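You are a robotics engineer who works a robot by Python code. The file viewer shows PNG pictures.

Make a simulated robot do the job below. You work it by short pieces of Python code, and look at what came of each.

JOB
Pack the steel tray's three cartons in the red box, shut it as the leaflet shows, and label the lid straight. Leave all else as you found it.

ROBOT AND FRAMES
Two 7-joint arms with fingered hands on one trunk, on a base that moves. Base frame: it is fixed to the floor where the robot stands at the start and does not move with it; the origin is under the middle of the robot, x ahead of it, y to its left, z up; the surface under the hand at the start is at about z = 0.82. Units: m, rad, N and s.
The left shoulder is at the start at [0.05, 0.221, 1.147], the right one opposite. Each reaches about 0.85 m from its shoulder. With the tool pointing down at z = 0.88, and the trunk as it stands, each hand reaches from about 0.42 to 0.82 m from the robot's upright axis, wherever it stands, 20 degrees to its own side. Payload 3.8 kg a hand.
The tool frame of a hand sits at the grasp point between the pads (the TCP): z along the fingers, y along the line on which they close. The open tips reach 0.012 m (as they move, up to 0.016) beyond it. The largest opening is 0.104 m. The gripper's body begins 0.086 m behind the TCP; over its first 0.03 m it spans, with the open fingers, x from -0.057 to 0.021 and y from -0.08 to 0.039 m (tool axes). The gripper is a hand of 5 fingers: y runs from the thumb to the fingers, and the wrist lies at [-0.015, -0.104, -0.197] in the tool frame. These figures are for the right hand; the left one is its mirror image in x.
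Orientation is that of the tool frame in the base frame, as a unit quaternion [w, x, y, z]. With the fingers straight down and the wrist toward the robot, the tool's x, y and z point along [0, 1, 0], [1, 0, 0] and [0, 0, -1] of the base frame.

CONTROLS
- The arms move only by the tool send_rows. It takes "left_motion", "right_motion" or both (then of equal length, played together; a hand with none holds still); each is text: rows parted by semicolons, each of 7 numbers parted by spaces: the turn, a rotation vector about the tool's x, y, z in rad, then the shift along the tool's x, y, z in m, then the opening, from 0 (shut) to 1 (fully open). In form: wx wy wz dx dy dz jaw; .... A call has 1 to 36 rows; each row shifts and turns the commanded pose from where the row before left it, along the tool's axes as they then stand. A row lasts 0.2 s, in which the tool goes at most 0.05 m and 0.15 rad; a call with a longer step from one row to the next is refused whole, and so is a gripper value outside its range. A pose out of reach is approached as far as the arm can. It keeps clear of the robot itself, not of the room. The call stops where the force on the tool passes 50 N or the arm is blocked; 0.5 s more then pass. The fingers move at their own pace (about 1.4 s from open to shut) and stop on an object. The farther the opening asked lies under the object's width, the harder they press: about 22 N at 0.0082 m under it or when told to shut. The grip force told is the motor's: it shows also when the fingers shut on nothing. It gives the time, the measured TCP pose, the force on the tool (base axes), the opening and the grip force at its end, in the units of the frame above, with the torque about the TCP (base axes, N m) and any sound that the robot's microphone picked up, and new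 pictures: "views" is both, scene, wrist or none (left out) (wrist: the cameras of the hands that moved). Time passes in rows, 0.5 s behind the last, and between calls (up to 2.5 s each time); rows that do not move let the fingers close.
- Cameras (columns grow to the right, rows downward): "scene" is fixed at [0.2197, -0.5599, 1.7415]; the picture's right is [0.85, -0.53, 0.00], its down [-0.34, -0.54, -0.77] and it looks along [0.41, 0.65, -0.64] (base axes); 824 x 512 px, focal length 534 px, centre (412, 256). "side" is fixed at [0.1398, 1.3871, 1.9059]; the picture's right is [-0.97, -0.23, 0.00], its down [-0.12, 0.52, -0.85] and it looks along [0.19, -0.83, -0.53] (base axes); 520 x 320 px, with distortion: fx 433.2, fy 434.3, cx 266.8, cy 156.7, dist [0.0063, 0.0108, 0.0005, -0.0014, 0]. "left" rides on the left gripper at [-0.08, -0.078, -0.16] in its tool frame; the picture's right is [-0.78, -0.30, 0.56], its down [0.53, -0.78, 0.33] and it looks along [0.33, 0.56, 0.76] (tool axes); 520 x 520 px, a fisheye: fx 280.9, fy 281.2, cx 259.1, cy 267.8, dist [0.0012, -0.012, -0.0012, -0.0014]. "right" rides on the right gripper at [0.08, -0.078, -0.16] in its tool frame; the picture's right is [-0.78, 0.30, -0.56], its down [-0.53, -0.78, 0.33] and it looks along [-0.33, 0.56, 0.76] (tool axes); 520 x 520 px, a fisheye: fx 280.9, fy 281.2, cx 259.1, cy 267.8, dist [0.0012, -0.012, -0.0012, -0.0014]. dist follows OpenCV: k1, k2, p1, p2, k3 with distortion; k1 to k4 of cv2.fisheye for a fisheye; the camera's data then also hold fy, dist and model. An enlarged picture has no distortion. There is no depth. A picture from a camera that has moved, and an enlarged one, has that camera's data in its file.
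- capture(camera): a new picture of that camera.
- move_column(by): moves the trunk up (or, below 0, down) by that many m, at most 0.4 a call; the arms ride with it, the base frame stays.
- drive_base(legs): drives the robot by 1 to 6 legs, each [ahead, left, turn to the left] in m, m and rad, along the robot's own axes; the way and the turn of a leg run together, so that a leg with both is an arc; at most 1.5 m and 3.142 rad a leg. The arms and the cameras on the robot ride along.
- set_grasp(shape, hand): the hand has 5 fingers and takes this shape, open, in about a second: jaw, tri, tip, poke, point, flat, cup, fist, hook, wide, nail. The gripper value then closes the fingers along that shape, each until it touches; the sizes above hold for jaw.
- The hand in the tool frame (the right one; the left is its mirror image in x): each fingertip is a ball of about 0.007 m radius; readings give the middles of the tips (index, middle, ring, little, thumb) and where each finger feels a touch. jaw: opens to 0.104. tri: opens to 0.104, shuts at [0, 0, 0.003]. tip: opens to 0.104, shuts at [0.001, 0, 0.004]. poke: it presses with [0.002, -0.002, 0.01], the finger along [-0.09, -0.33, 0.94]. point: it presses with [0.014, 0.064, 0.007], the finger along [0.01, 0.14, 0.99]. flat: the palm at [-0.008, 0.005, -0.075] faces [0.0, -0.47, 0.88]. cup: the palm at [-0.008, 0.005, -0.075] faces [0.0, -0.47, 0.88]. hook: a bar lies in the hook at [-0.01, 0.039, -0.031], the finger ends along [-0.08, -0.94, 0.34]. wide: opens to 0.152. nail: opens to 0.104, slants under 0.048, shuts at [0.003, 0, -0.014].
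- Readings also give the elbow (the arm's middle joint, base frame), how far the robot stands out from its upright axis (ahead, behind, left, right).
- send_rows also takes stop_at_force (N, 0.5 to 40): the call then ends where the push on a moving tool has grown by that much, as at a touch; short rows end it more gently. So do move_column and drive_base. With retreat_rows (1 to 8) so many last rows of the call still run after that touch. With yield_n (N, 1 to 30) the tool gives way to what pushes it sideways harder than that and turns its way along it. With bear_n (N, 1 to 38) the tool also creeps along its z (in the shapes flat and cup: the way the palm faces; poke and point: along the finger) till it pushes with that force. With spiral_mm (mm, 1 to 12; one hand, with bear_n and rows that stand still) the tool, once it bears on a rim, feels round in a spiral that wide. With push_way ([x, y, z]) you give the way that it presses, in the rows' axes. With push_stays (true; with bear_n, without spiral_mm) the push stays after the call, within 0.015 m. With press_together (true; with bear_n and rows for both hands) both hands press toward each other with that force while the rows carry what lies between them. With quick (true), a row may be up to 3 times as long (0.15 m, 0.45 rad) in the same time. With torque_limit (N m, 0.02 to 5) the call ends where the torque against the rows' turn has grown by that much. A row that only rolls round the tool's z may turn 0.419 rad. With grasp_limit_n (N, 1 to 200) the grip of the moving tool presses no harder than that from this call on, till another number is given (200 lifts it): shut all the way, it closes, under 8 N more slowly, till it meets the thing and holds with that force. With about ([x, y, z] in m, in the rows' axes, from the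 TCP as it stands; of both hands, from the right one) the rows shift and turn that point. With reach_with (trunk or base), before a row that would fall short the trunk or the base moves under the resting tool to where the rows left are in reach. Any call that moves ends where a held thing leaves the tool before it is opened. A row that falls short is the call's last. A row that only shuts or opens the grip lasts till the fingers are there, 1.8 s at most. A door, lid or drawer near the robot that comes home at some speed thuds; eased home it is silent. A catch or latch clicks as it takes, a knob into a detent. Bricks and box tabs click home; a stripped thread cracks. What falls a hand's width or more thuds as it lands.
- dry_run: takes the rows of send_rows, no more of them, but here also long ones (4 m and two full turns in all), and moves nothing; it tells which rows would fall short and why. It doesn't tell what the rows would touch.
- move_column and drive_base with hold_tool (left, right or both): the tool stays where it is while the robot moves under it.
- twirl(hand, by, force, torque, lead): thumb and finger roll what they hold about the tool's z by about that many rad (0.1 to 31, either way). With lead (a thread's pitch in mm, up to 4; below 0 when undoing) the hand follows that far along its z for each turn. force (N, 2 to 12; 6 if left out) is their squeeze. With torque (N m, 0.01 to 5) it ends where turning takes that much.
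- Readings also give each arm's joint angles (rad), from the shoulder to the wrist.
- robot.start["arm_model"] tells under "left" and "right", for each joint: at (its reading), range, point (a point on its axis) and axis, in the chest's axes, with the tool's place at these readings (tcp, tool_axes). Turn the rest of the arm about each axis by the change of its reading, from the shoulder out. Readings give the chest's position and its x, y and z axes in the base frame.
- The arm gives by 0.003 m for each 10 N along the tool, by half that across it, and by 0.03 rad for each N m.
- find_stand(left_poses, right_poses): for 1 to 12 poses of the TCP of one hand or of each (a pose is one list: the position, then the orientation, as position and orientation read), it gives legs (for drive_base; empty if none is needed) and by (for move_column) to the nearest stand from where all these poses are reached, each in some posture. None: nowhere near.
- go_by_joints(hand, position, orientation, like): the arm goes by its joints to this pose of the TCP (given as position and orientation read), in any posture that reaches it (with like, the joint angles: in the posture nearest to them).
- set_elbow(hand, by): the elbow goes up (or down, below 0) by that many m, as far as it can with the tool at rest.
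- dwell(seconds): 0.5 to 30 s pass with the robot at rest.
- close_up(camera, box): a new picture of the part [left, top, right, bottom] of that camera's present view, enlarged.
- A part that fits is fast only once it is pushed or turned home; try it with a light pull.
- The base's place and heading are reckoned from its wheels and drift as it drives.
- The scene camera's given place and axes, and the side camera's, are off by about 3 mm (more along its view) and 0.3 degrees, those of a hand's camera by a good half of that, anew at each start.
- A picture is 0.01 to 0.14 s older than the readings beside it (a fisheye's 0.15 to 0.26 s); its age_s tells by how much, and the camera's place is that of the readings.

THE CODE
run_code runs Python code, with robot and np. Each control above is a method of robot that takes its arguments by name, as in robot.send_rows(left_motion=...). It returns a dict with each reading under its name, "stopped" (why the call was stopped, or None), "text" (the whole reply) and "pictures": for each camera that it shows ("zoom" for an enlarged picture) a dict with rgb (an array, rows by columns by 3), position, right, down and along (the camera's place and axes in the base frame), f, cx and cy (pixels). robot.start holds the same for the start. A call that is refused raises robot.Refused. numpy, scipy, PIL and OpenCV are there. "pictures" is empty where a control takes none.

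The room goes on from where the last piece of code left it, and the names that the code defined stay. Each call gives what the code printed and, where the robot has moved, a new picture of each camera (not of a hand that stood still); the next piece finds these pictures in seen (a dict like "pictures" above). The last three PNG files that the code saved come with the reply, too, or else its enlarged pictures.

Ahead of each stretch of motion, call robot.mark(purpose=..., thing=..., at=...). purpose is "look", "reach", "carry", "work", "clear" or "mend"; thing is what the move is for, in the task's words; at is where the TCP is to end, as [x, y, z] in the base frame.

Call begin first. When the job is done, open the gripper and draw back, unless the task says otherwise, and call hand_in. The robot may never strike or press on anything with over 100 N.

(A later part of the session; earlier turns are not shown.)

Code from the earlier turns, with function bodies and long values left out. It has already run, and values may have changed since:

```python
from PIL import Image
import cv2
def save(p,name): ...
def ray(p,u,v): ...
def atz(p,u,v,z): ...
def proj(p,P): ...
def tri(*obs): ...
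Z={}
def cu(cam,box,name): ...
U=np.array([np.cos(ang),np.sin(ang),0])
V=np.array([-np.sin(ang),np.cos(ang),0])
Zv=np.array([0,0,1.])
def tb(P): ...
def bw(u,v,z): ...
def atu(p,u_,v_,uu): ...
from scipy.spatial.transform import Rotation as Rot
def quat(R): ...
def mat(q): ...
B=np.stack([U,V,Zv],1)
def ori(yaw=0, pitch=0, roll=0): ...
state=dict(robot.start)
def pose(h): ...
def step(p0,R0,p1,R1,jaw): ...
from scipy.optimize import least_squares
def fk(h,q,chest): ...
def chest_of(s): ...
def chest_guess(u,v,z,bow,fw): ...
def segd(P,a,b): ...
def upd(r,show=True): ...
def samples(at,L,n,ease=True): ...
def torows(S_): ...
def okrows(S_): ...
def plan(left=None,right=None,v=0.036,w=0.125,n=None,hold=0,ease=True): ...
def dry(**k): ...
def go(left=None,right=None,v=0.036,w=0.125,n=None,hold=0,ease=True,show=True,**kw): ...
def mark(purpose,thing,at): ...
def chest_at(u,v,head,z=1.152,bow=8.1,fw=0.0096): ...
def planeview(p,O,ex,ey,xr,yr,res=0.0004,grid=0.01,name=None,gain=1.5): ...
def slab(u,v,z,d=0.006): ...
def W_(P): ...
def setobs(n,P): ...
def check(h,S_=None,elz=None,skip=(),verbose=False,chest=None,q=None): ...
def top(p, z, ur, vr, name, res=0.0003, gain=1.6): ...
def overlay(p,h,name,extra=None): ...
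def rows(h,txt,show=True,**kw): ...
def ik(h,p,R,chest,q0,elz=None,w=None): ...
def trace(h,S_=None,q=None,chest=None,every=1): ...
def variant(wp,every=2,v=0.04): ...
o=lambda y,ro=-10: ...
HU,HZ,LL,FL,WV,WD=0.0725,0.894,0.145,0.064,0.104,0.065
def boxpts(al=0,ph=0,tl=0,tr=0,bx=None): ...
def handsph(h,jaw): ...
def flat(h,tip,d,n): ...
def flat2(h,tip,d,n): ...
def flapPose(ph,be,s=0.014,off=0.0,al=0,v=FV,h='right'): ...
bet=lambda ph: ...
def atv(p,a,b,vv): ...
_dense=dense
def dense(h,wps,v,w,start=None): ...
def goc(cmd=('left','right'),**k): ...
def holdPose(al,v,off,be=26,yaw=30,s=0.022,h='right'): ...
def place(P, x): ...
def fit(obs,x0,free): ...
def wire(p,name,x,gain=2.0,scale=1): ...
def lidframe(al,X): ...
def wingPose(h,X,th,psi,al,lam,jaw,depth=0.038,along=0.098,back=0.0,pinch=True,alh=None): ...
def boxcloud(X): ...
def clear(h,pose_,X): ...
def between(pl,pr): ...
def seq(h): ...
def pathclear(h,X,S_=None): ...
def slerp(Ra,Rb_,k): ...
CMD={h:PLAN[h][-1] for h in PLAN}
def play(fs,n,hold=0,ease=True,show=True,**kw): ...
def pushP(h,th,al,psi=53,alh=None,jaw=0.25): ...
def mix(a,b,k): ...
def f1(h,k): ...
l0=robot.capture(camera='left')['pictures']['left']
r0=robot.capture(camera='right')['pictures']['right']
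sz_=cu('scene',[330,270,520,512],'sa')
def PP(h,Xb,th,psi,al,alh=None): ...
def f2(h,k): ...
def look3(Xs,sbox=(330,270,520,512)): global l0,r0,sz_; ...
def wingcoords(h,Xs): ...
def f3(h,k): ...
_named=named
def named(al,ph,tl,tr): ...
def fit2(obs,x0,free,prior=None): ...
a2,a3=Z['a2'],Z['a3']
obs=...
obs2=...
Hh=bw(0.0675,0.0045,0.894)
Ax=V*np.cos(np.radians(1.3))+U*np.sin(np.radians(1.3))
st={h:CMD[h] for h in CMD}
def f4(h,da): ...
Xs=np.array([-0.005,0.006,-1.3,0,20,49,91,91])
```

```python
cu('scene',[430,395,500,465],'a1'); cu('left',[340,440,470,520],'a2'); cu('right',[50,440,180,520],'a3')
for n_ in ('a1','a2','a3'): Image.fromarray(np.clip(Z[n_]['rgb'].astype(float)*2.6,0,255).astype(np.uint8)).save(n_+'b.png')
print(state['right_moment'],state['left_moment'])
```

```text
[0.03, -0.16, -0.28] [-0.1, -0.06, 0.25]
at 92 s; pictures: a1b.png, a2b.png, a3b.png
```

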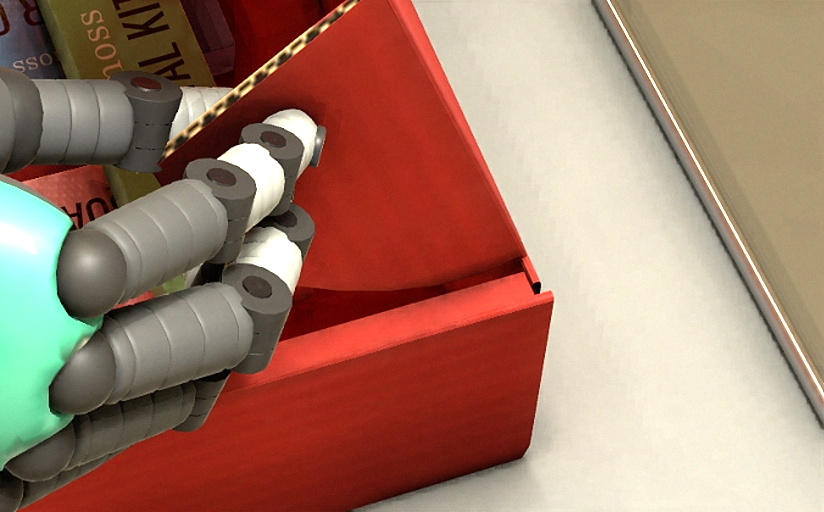

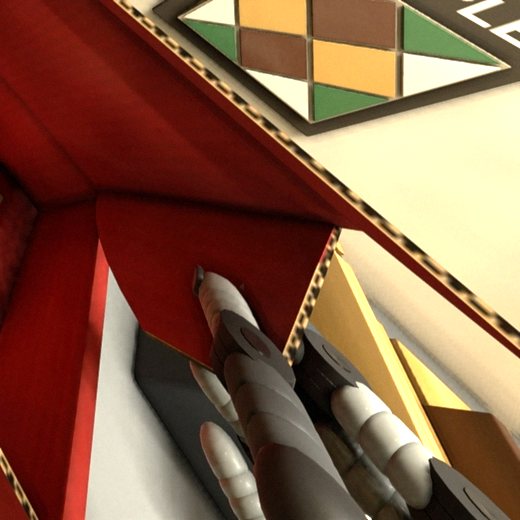

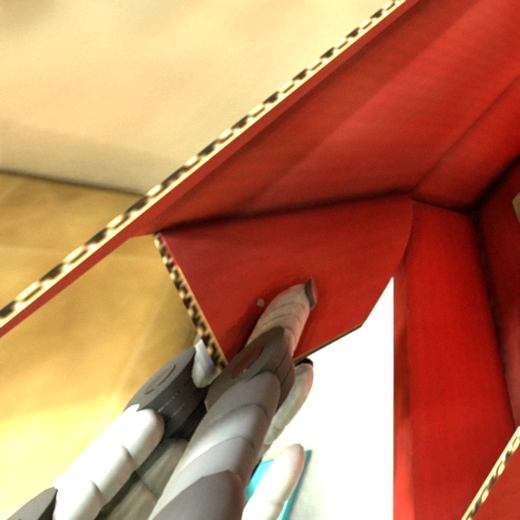

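```python
for h in CMD:
    p,R,_=f4(h,47); print([tb(p+R@np.array(t_)).round(3) for t_ in state[h+'_fingertips']])
r=play({h:(lambda k,h=h: f4(h,22+25*k)) for h in ('left','right')},7,hold=1)
Xs=np.array([-0.005,0.006,-1.3,0,44,49,91,91]); look3(Xs)
```

```text
[array([-0.032,  0.108,  0.937]), array([-0.036,  0.111,  0.922]), array([-0.044,  0.112,  0.905]), array([-0.056,  0.122,  0.894]), array([-0.04 ,  0.096,  0.929])]
[array([-0.034, -0.101,  0.941]), array([-0.038, -0.103,  0.923]), array([-0.046, -0.105,  0.908]), array([-0.057, -0.114,  0.897]), array([-0.042, -0.09 ,  0.932])]
t 94.5 stopped: None
  left box [-0.0409  0.108   0.9337] F [2.2, 7.6, 3.6] gap 0.0 grip 14.8 elbow [-0.475  0.32   0.888] q [0.168, 0.555, -0.709, 2.173, -1.026, -1.223, 2.59]
  right box [-0.0432 -0.0983  0.9382] F [-2.6, -6.7, 5.8] gap 0.0001 grip 15.0 elbow [-0.319 -0.389  0.96 ] q [0.927, 0.543, -1.494, 2.03, -0.73, -1.787, 2.824]
  left_touch [[-0.0079, 0.0054, 0.0057], [0.008, -0.0007, 0.0047], None, [0.0443, 0.002, -0.0072], [0.0025, -0.0025, -0.0004]]
  right_touch [[0.0058, 0.0045, 0.0053], [-0.0098, 0.0004, 0.0053], None, None, [-0.0025, -0.0018, 0.0008]]
left err [-0.0001  0.0049  0.0032] F box [0.4 7.9 3.6]
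right err [-0.0009 -0.0019  0.0044] F box [-1.  -7.1  5.8]
at 94 s; pictures: scene, right, left, side, w3.png, w1.png, w2.png
```

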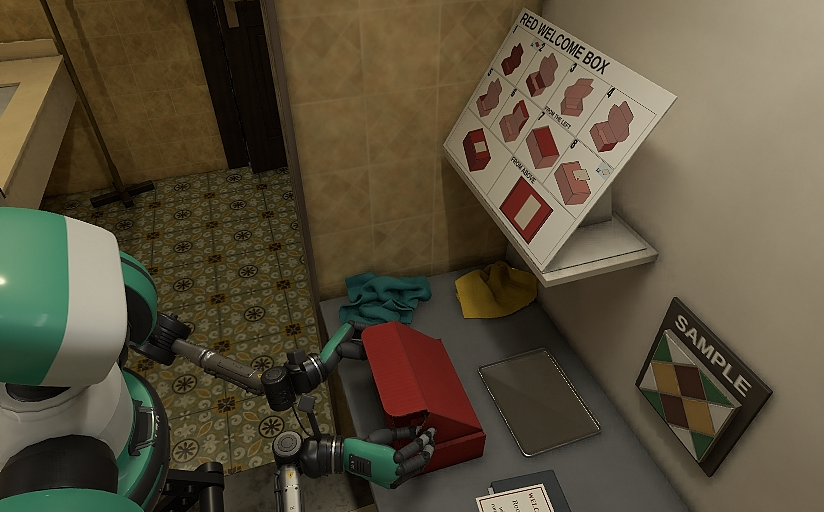

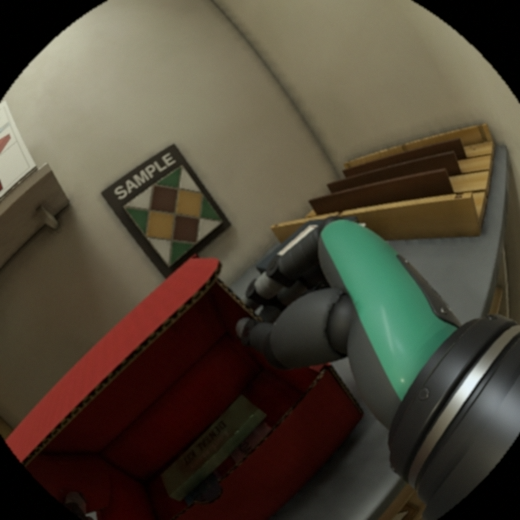

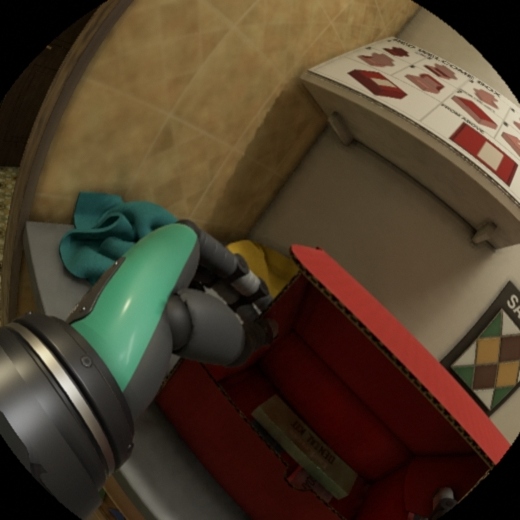

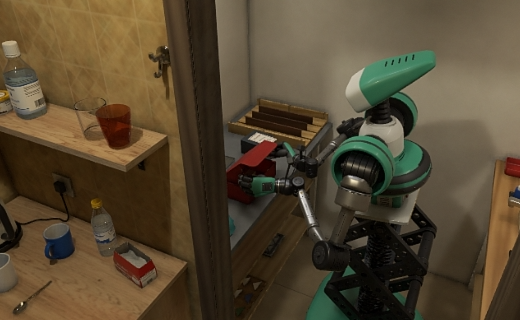

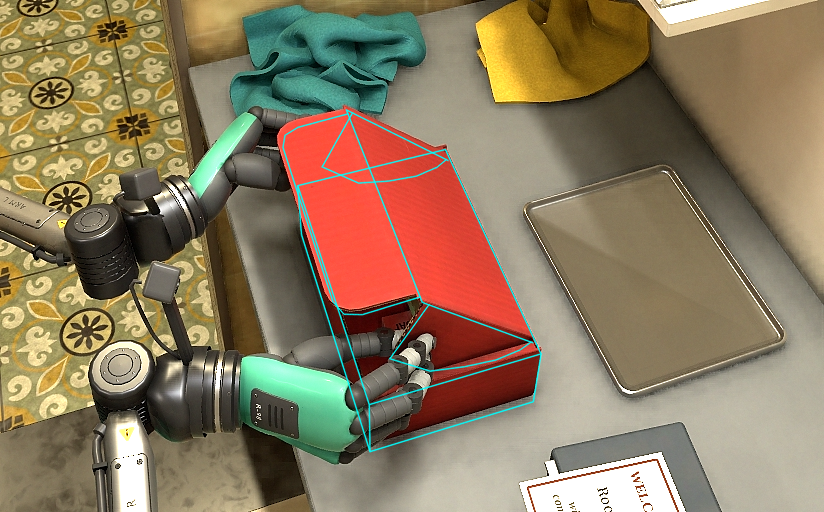

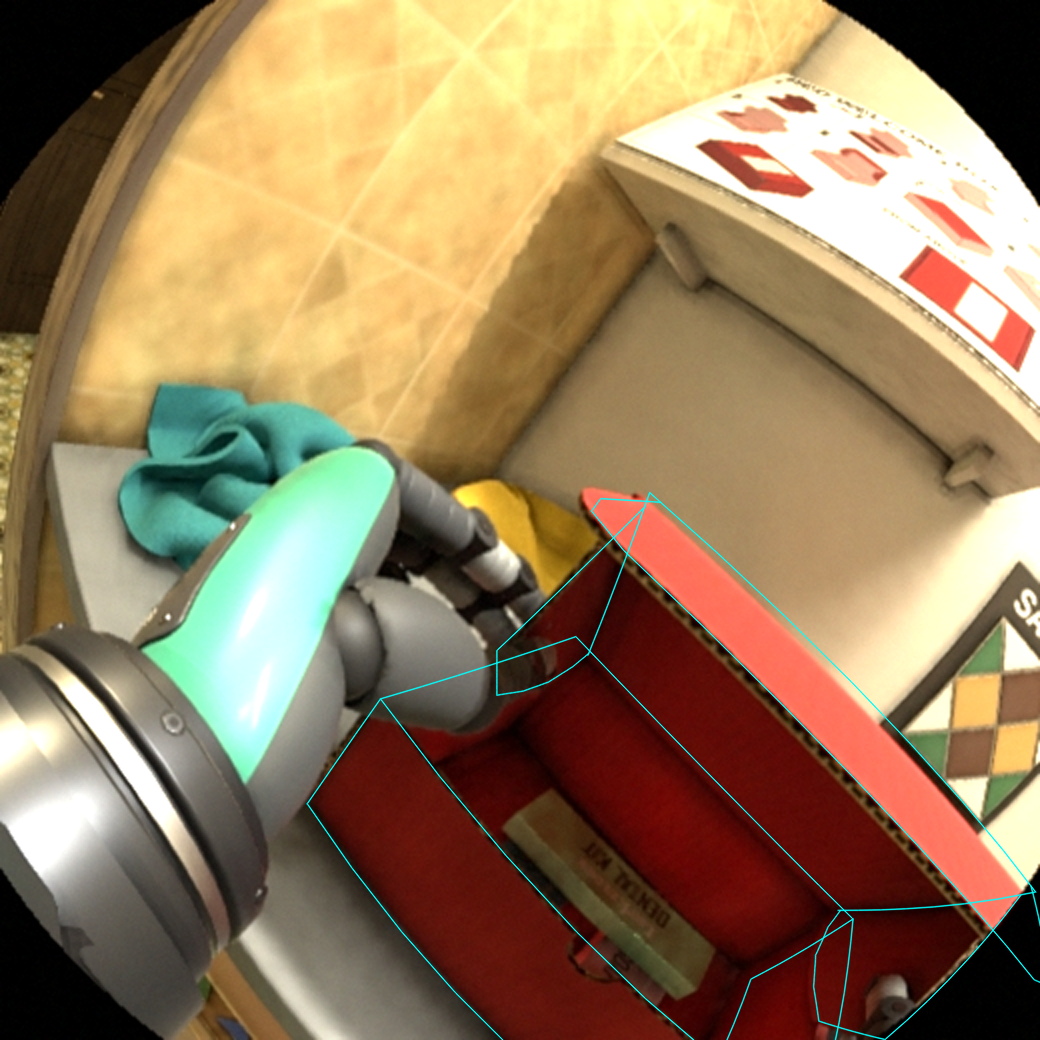

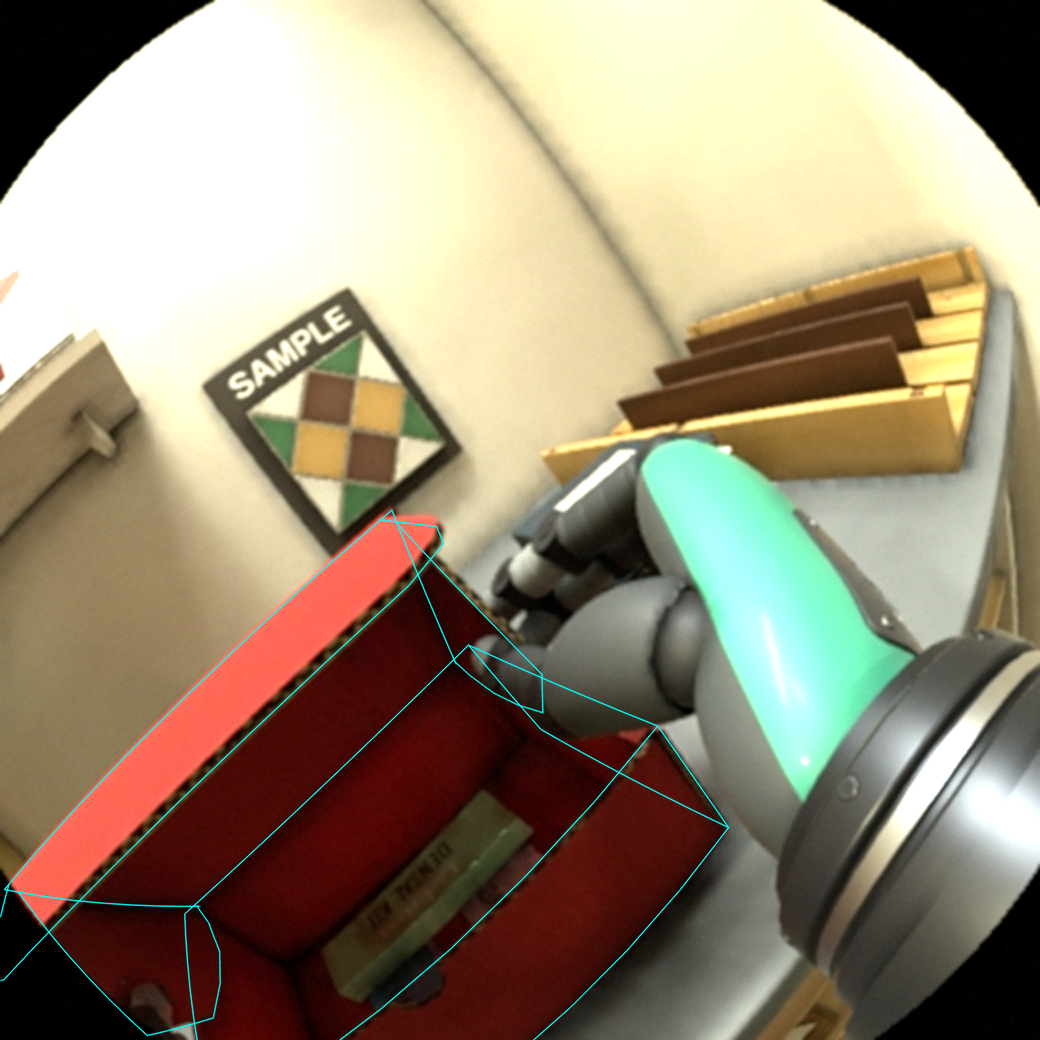

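```python
print(B.T@np.array(state['right_moment']),B.T@np.array(state['left_moment']))
obs=[(sz_,'KR',419,299),(sz_,'KL',346,106),(sz_,'BRt',541,349),(sz_,'BRb',535,398),(sz_,'CR',340,308),(r0,'FRt',329,364),(r0,'FRb',364,415),(r0,'KR',196,257),(r0,'CR',220,265),(l0,'FLb',155,402),(l0,'CL',291,247)]
Xs=fit(obs,[-0.005,0.006,-1.3,0,44,49,90,90],[0,1,2,4,5])
def tuckPose(Xb,al,ph,r_=0.045,a_=0.02,off=0.0,lean=8,dj=0.0,v=0.002):
    H,e,n,Y=lidframe(al,Xb); p_=np.radians(ph); f=e*np.cos(p_)+n*np.sin(p_); no=e*np.sin(p_)-n*np.cos(p_); K=H+LL*e+v*Y
    T=K+r_*f+0.0085*no; F=K-a_*e-0.0085*n; D=np.linalg.norm(F-T); y=(F-T)/D
    z0=np.cross(Y,y); x=Y*np.cos(np.radians(lean))-z0*np.sin(np.radians(lean)); z=np.cross(x,y); R=np.stack([x,y,z],1)
    return (W_((T+F)/2-(0.0035+off)*z),B@R,float((D-0.015)/0.104+dj))
for al,ph in ((42,49),(50,75),(58,112),(68,112)):
    pz=tuckPose(Xs,al,ph); Xq=Xs.copy(); Xq[4:6]=al,ph; print(al,ph,tb(pz[0]).round(3),(B.T@pz[1])[:,2].round(2),round(pz[2],2),clear('right',pz,Xq))
p,R,_=CMD['right']; p=p-0.003*V+0.004*Zv
tg=tuckPose(Xs,42,49,off=0.006); tg2=tuckPose(Xs,42,49,off=0.04)
wr=[(p-0.045*R[:,2]+0.004*Zv,R,0.3),(bw(-0.135,-0.145,0.975),slerp(R,tg[1],0.15),0.35),(bw(-0.135,-0.125,1.045),slerp(R,tg[1],0.5),0.42),(bw(-0.075,-0.05,1.06),slerp(R,tg[1],0.85),tg[2]),(tg2[0],tg[1]),tg]
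at,L=_dense('right',wr,0.036,0.13,start=(p,R,0.3)); S1=samples(at,L,int(L+2)); print(len(S1))
pathclear('right',Xs,S1[3:]); print(min(between(CMD['left'],b) for b in S1)); trace('right',S1,every=3)
```

```text
[ 0.1161 -0.1885 -0.18  ] [-0.0453 -0.1133  0.14  ]
u,v,yaw,tilt,al,ph,tl,tr [-0.0042  0.0077 -1.2497  0.     44.6502 44.582  90.     90.    ] res mm [1.9 2.9 3.2 2.1 2.3 2.  1.9 0.9 2.7 2.8 2.3]
42 49 [-0.041  0.01   1.004] [-0.25  0.14 -0.96] 0.5 {'lid': (-0.001, 'finger'), 'flap': (0.001, 'thumb')}
50 75 [-0.054  0.01   0.978] [ 0.2   0.13 -0.97] 0.47 {'lid': (-0.001, 'finger'), 'flap': (0.001, 'thumb')}
58 112 [-0.054  0.01   0.95 ] [ 0.72  0.12 -0.68] 0.38 {'lid': (0.0, 'finger'), 'flap': (0.001, 'thumb'), 'walls': (0.024, 'thumb')}
68 112 [-0.062  0.01   0.928] [ 0.83  0.12 -0.55] 0.38 {'lid': (0.0, 'finger'), 'flap': (0.001, 'thumb'), 'walls': (-0.001, 'thumb')}
18
right {'lid': (0.01, 'finger', 14), 'flap': (0.01, 'thumb', 14)}
(0.033, 'wrist', 'wrist')
0 [-0.042 -0.099  0.938] [ 0.93  0.56 -1.49  2.05 -0.72 -1.77  2.82] [-0.32 -0.39  0.96] 0.0 0.0
3 [-0.123 -0.136  0.965] [ 0.91  0.81 -1.54  2.45 -0.69 -1.84  2.67] [-0.36 -0.45  0.99] 0.0 0.0
6 [-0.135 -0.14   1.012] [ 2.14  0.72 -2.23  2.51  0.28 -1.58  3.  ] [-0.29 -0.43  1.23] 0.05 0.0
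9 [-0.134 -0.12   1.048] [ 2.97  0.53 -2.54  2.51  0.92 -0.84  2.79] [-0.41 -0.39  1.39] 0.023 0.0
12 [-0.094 -0.073  1.059] [ 2.86  0.46 -2.41  2.19  1.59 -0.7   1.94] [-0.38 -0.37  1.38] 0.0 0.0
15 [-0.031  0.003  1.045] [ 2.45  0.19 -2.18  1.53  2.02 -0.98  1.22] [-0.28 -0.29  1.33] 0.0 0.0
at 94 s; pictures: none, as the robot has not moved
```

```python
Xs[5]=45
tg=tuckPose(Xs,42,45,off=0.006); tg2=tuckPose(Xs,42,45,off=0.035)
wr=[(p-0.03*R[:,2]+0.005*Zv,R,0.25),(bw(-0.08,-0.16,0.962),slerp(R,tg[1],0.14),0.25),(bw(-0.06,-0.168,1.02),slerp(R,tg[1],0.45),0.3),(bw(-0.045,-0.1,1.062),slerp(R,tg[1],0.75),0.42),(bw(-0.036,-0.02,1.05),slerp(R,tg[1],0.95),tg[2]),tg]
at,L=_dense('right',wr,0.036,0.13,start=(p,R,0.25)); S1=samples(at,L,int(L+2)); print(len(S1))
for i,b in enumerate(S1): print(i,clear('right',b,Xs),between(CMD['left'],b)[0])
trace('right',S1,every=2)
print(robot.dry_run(right_motion='; '.join(torows([CMD['right']]+S1)))['text'][:300])
```

```text
17
0 {'wingR': (0.003, 'thumb'), 'walls': (0.018, 'finger')} 0.033
1 {'wingR': (0.007, 'thumb')} 0.039
2 {'wingR': (0.022, 'thumb')} 0.077
3 {} 0.129
4 {} 0.148
5 {} 0.165
6 {} 0.183
7 {} 0.201
8 {} 0.212
9 {} 0.205
10 {} 0.192
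11 {} 0.178
12 {} 0.162
13 {} 0.145
14 {} 0.133
15 {'lid': (0.02, 'finger'), 'flap': (0.022, 'finger')} 0.109
16 {'lid': (0.01, 'finger'), 'flap': (0.013, 'thumb')} 0.095
0 [-0.042 -0.099  0.938] [ 0.93  0.56 -1.49  2.05 -0.72 -1.77  2.82] [-0.32 -0.39  0.96] 0.0 0.0
2 [-0.076 -0.126  0.954] [ 0.93  0.72 -1.5   2.27 -0.67 -1.78  2.75] [-0.34 -0.43  0.98] 0.0 0.0
4 [-0.078 -0.163  0.971] [ 1.02  1.02 -1.41  2.47 -0.34 -1.55  2.59] [-0.37 -0.49  1.04] 0.0 0.0
6 [-0.067 -0.167  1.002] [ 1.19  1.13 -1.27  2.5   0.14 -1.37  2.32] [-0.38 -0.51  1.08] 0.0 0.0
8 [-0.057 -0.164  1.03 ] [ 1.37  1.12 -1.17  2.4   0.62 -1.31  1.97] [-0.36 -0.51  1.11] 0.0 0.0
10 [-0.049 -0.127  1.056] [ 1.53  0.91 -1.14  2.19  0.95 -1.44  1.68] [-0.31 -0.48  1.12] 0.0 0.0
12 [-0.041 -0.077  1.061] [ 1.64  0.65 -1.18  1.92  1.13 -1.56  1.47] [-0.26 -0.42  1.14] 0.0 0.0
14 [-0.036 -0.015  1.047] [ 1.69  0.37 -1.24  1.59  1.23 -1.63  1.28] [-0.23 -0.34  1.15] 0.0 0.0
16 [-0.038  0.009  1.012] [ 1.66  0.29 -1.28  1.52  1.22 -1.61  1.25] [-0.22 -0.32  1.14] 0.0 0.0
every row is in reach
right fingertips at the last pose, as now bent (base frame): [[0.537, -0.047, 1.007], [0.529, -0.061, 1.007], [0.521, -0.076, 1.011], [0.521, -0.093, 1.019], [0.521, -0.048, 1.013]]
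at 94 s; pictures: scene, side
```

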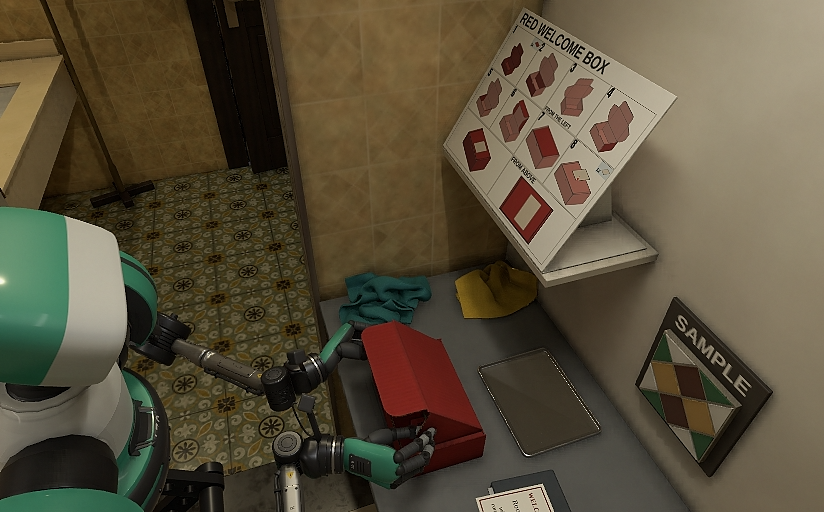

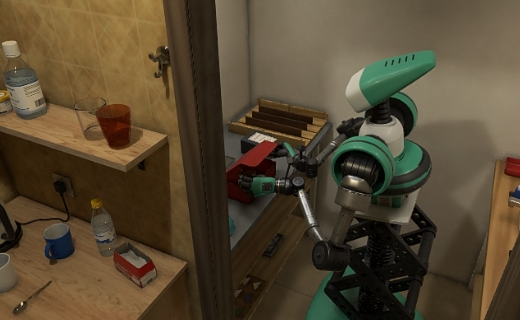

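```python
mark('clear','right side wing',p)
pl,Rl,_=CMD['left']
r=goc(left=[(pl+0.005*V,Rl,0.0)],right=[(p,R,0.0)],n=2,ease=False)
r=goc(right=[(p,R,0.25)],n=2,ease=False)
sz_=cu('scene',[330,290,520,500],'sa'); wire(sz_,'w3',Xs)
```

```text
t 95.4 stopped: None
  left box [-0.0395  0.1112  0.9325] F [0.6, 4.6, 0.4] gap 0.0 grip 14.8 elbow [-0.479  0.321  0.89 ] q [0.159, 0.569, -0.698, 2.178, -1.016, -1.215, 2.595]
  right box [-0.0415 -0.0999  0.9397] F [-0.6, -2.8, 2.6] gap 0.0001 grip 15.4 elbow [-0.33  -0.391  0.952] q [0.874, 0.546, -1.436, 2.042, -0.759, -1.754, 2.784]
  left_touch [[-0.0097, 0.0046, 0.0051], [0.0094, -0.0008, 0.0046], None, None, [0.0007, -0.0033, 0.0013]]
  right_touch [[0.0025, 0.0045, 0.0066], [-0.0091, 0.0005, 0.006], None, None, [-0.0034, -0.0042, 0.0001]]
t 97.3 stopped: None
  left box [-0.04    0.1101  0.932 ] F [0.3, 1.0, 0.7] gap 0.0 grip 14.8 elbow [-0.479  0.321  0.89 ] q [0.161, 0.567, -0.698, 2.18, -1.007, -1.213, 2.59]
  right box [-0.0422 -0.1003  0.9392] F [0.1, -0.1, 0.8] gap 0.0266 grip 0.1 elbow [-0.331 -0.389  0.956] q [0.873, 0.55, -1.438, 2.046, -0.757, -1.745, 2.784]
  left_touch [[-0.0139, 0.0022, 0.0058], None, None, None, [-0.0018, -0.0053, 0.0019]]
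  right_touch [[0.0076, 0.0147, 0.0062], None, None, None, None]
at 97 s; pictures: scene, right, left, side, sa.png, w3.png
```

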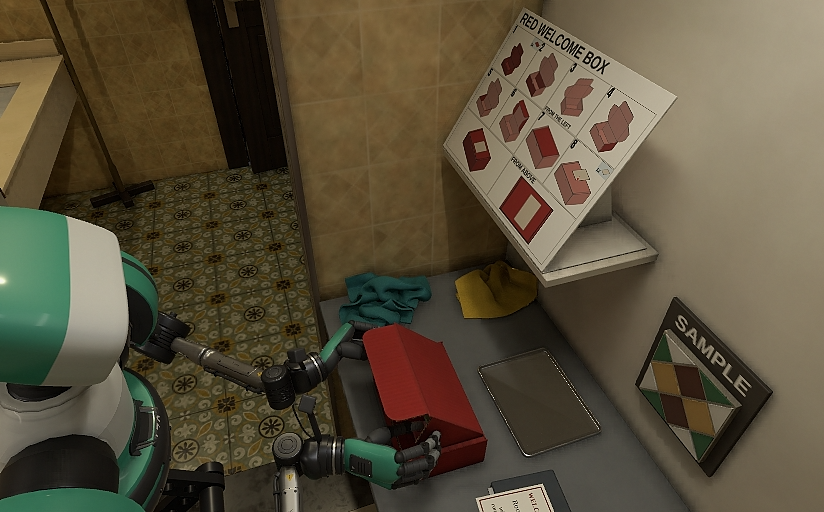

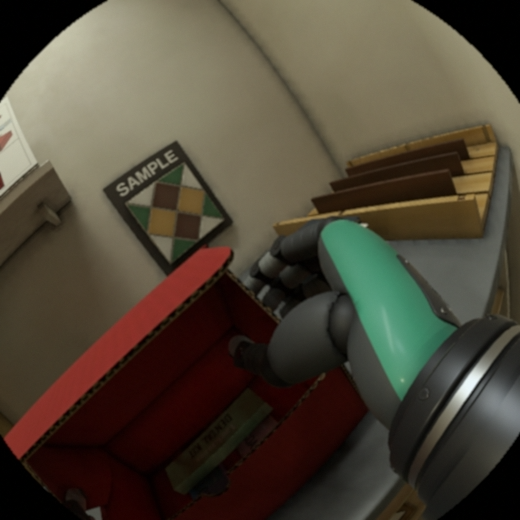

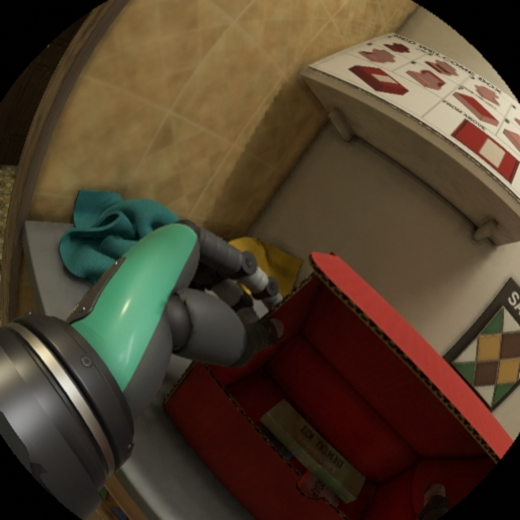

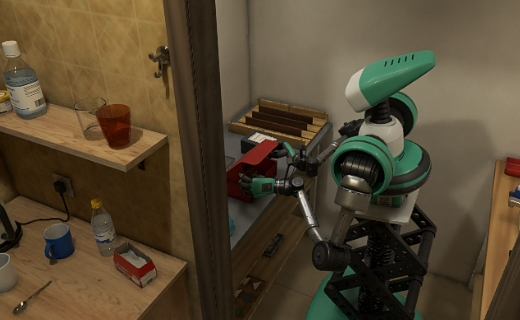

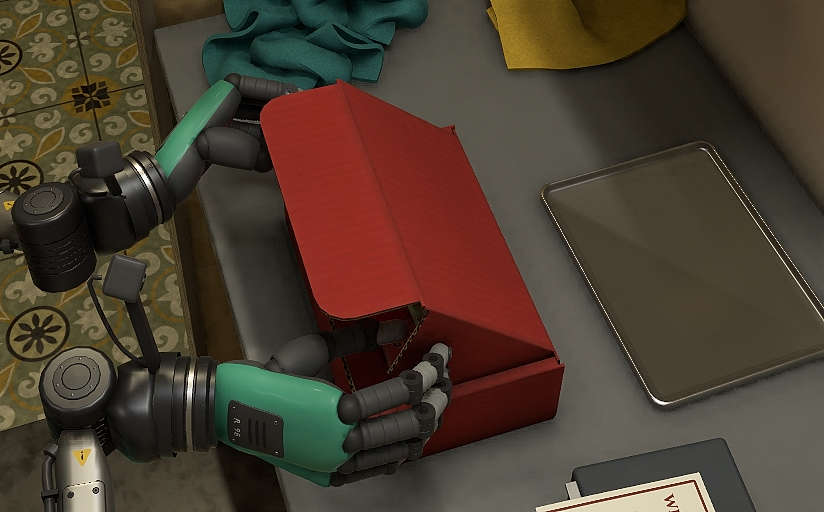

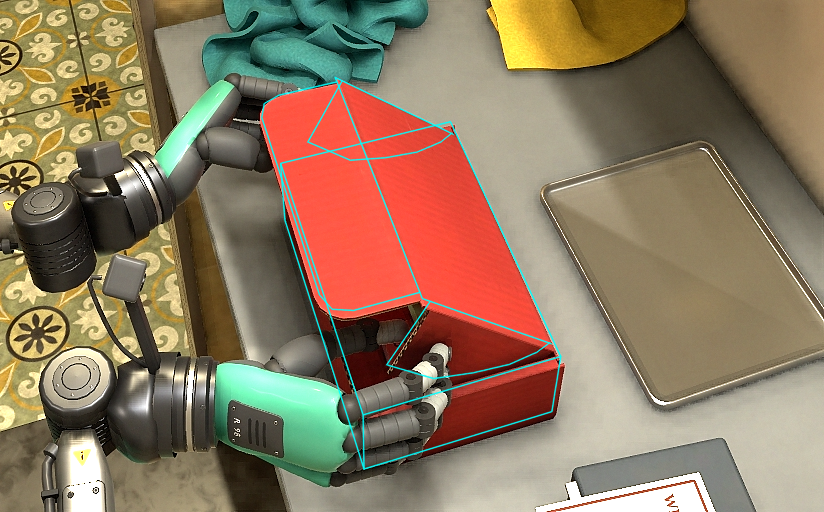

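```python
Xs[1]-=0.007
tg=tuckPose(Xs,44,45,off=0.018)
wr=[(p-0.032*R[:,2]+0.005*Zv-0.002*V,R,0.27),(bw(-0.082,-0.163,0.962),slerp(R,tg[1],0.14),0.27),(bw(-0.06,-0.172,1.02),slerp(R,tg[1],0.45),0.3),(bw(-0.045,-0.1,1.06),slerp(R,tg[1],0.75),0.42),(bw(-0.036,-0.025,1.045),slerp(R,tg[1],0.95),tg[2]),tg]
mark('reach','front flap of the red box',tg[0])
r=goc(right=wr,v=0.036,w=0.13)
look3(Xs,(330,290,520,500))
```

```text
t 101.0 stopped: None
  left box [-0.0405  0.1104  0.9323] F [0.7, -0.2, 0.9] gap 0.0 grip 14.6 elbow [-0.48   0.323  0.891] q [0.159, 0.571, -0.7, 2.178, -1.011, -1.211, 2.592]
  right box [-0.0395 -0.0001  1.02  ] F [-0.4, 0.1, 0.3] gap 0.0503 grip 0.1 elbow [-0.222 -0.313  1.109] q [1.524, 0.267, -1.101, 1.567, 1.049, -1.733, 1.199]
  left_touch [[-0.0068, 0.003, 0.005], [0.0088, -0.0026, 0.0041], None, None, [0.0003, -0.0028, 0.0026]]
at 101 s; pictures: scene, right, side, w3.png, w1.png, w2.png
```

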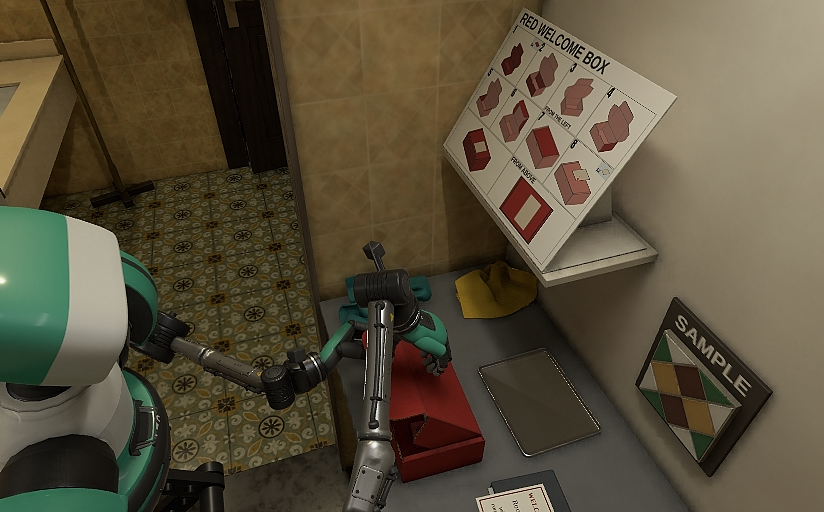

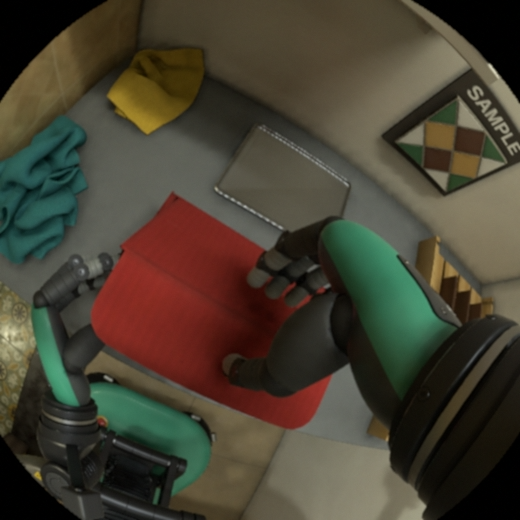

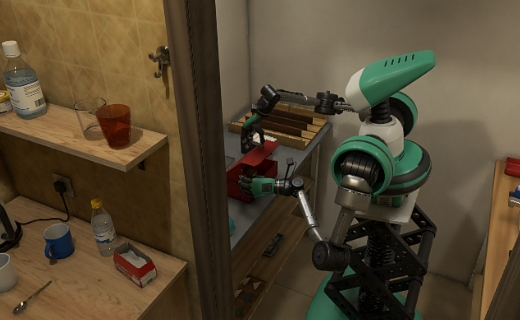

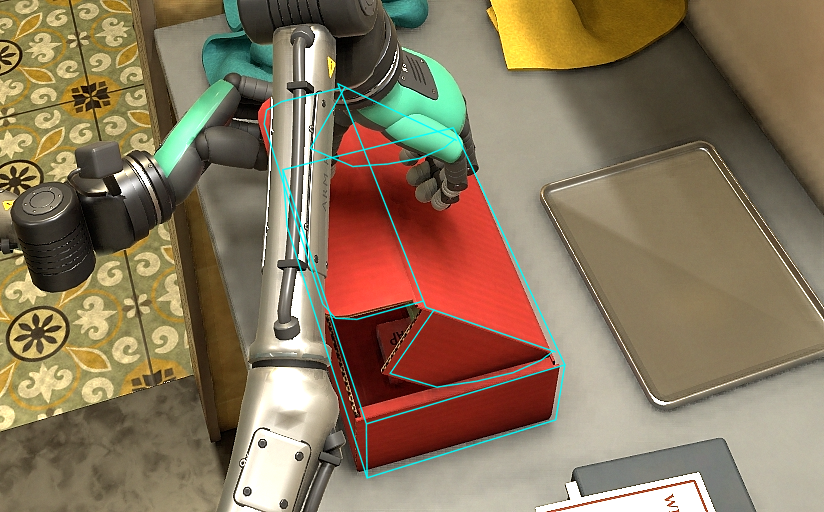

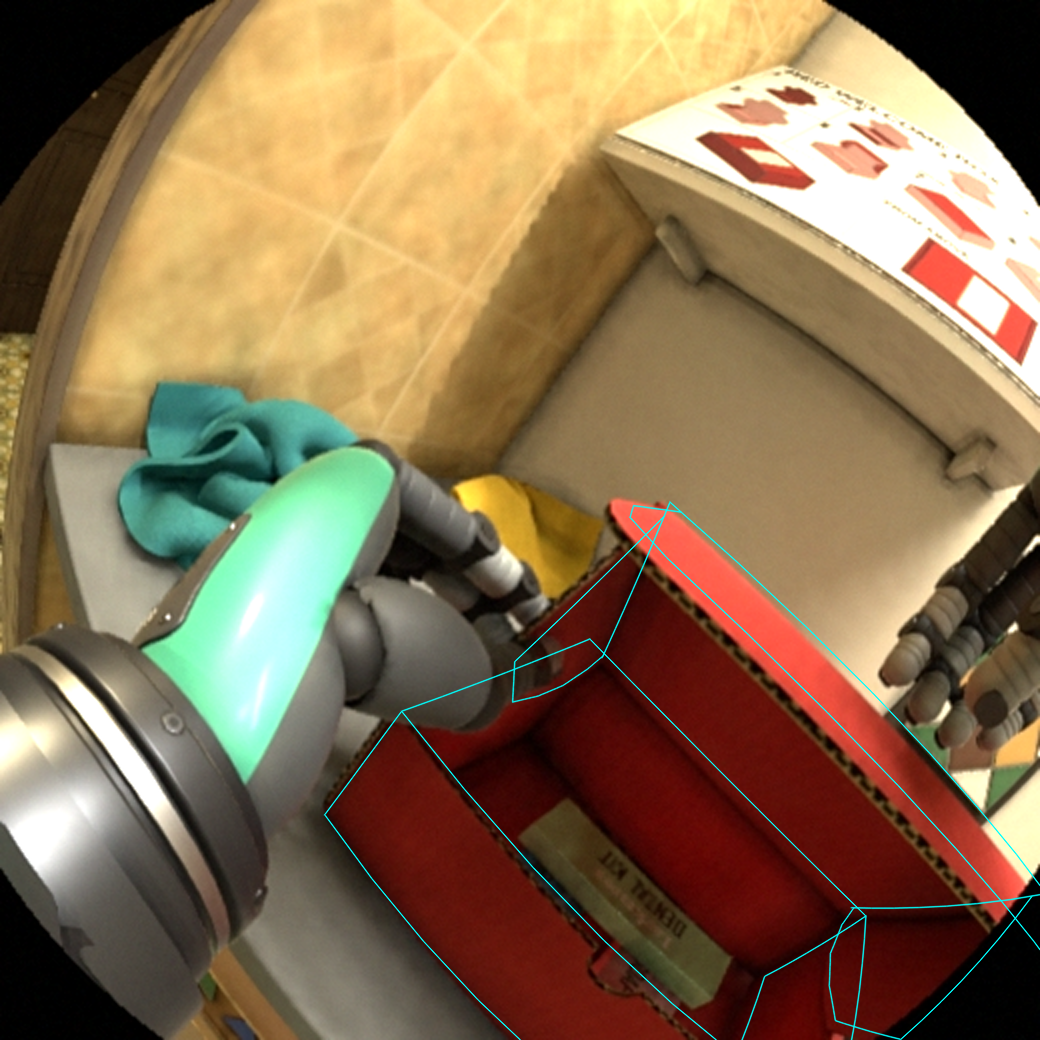

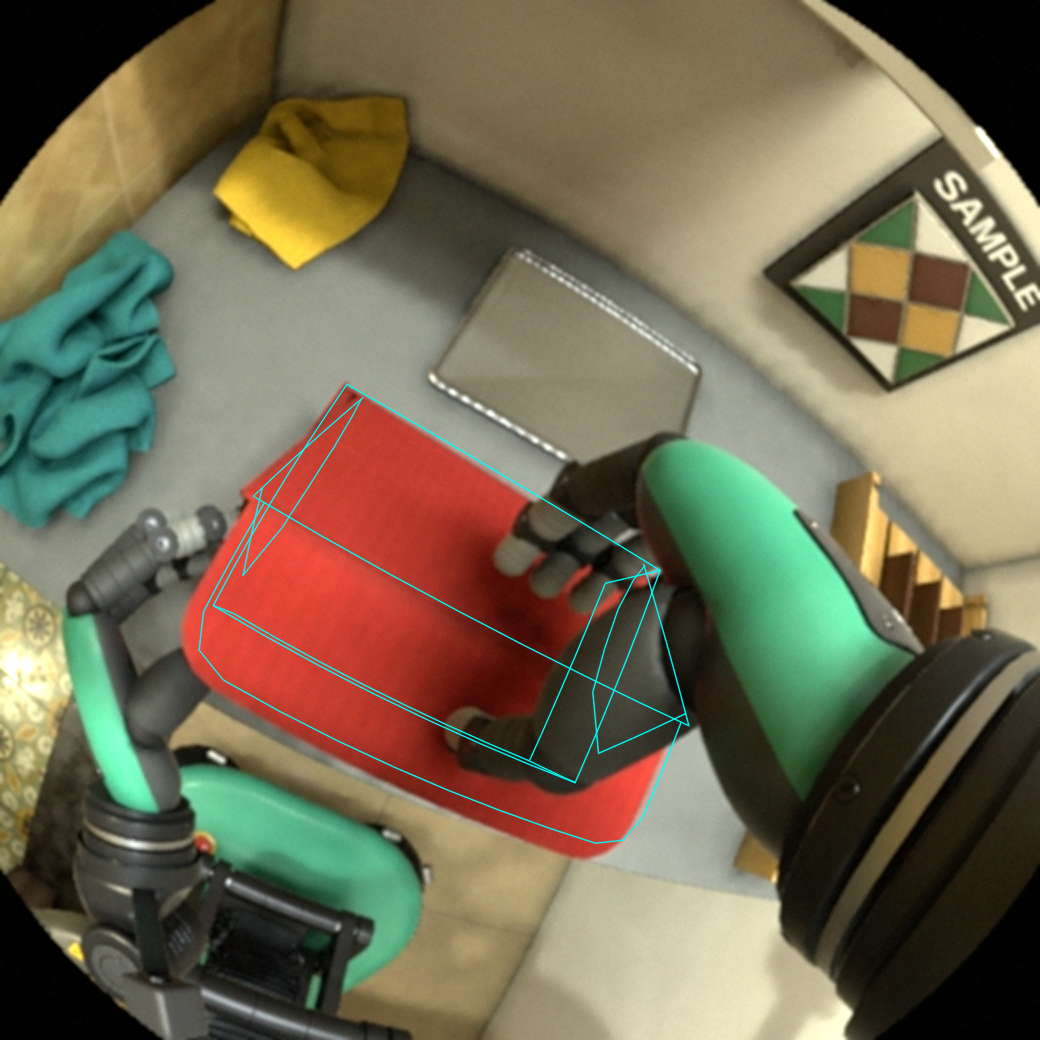

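```python
look3(Xs)
sd=robot.capture(camera='side')['pictures']['side']
save(l0,'l0.png'); save(r0,'r0.png')
wire(sz_,'w3',Xs); wire(l0,'w1',Xs,scale=2); wire(r0,'w2',Xs,scale=2)
```

```text
at 101 s; pictures: w3.png, w1.png, w2.png
```

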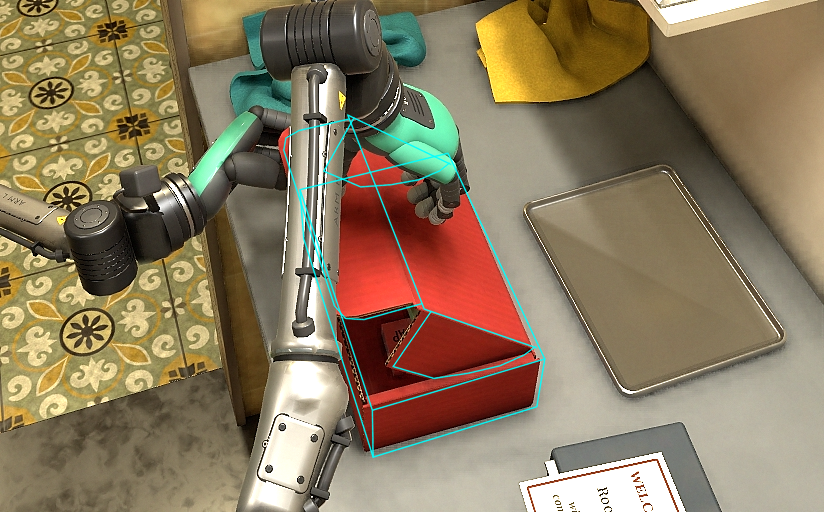

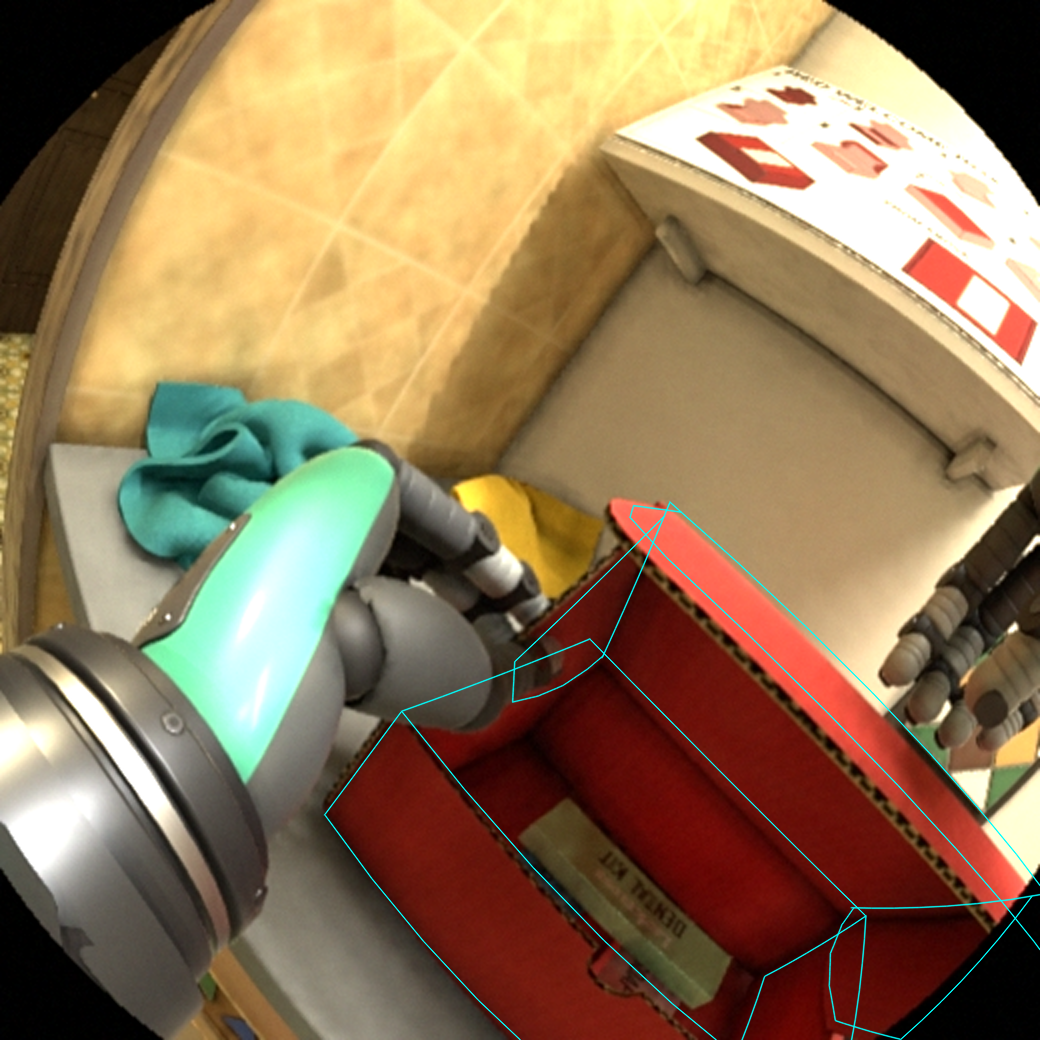

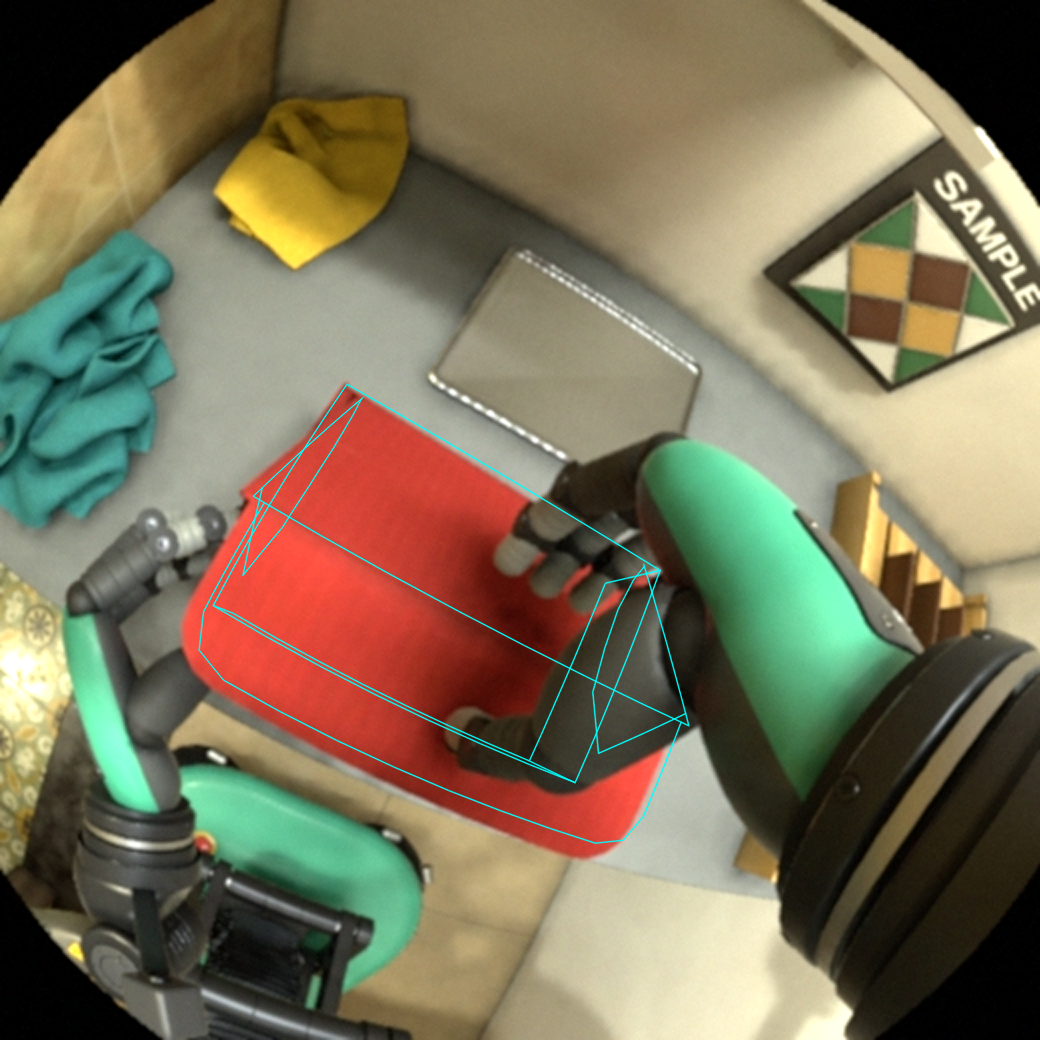

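```python
def crop(p,box,name,scale=4,gain=2.0,grid=10):
    im=np.clip(np.asarray(p['rgb']).astype(float)*gain,0,255).astype(np.uint8)
    l,t,r,b=box; im=np.ascontiguousarray(cv2.resize(im[t:b,l:r],None,fx=scale,fy=scale,interpolation=cv2.INTER_CUBIC))
    for x in range((l//grid+1)*grid,r,grid):
        X=int((x-l+0.5)*scale); cv2.line(im,(X,0),(X,6 if x%(grid*2) else 12),(255,255,0),1)
        if x%(grid*2)==0: cv2.putText(im,str(x),(X-12,24),0,0.4,(255,255,0),1)
    for y in range((t//grid+1)*grid,b,grid):
        Y=int((y-t+0.5)*scale); cv2.line(im,(0,Y),(6 if y%(grid*2) else 12,Y),(255,255,0),1)
        if y%(grid*2)==0: cv2.putText(im,str(y),(14,Y+4),0,0.4,(255,255,0),1)
    Image.fromarray(im).save(name+'.png')
crop(sz_,(320,270,570,470),'c1',4)
crop(r0,(80,180,360,440),'c2',4)
crop(l0,(140,230,520,520),'c3',3)
```

```text
at 101 s; pictures: c1.png, c2.png, c3.png
```

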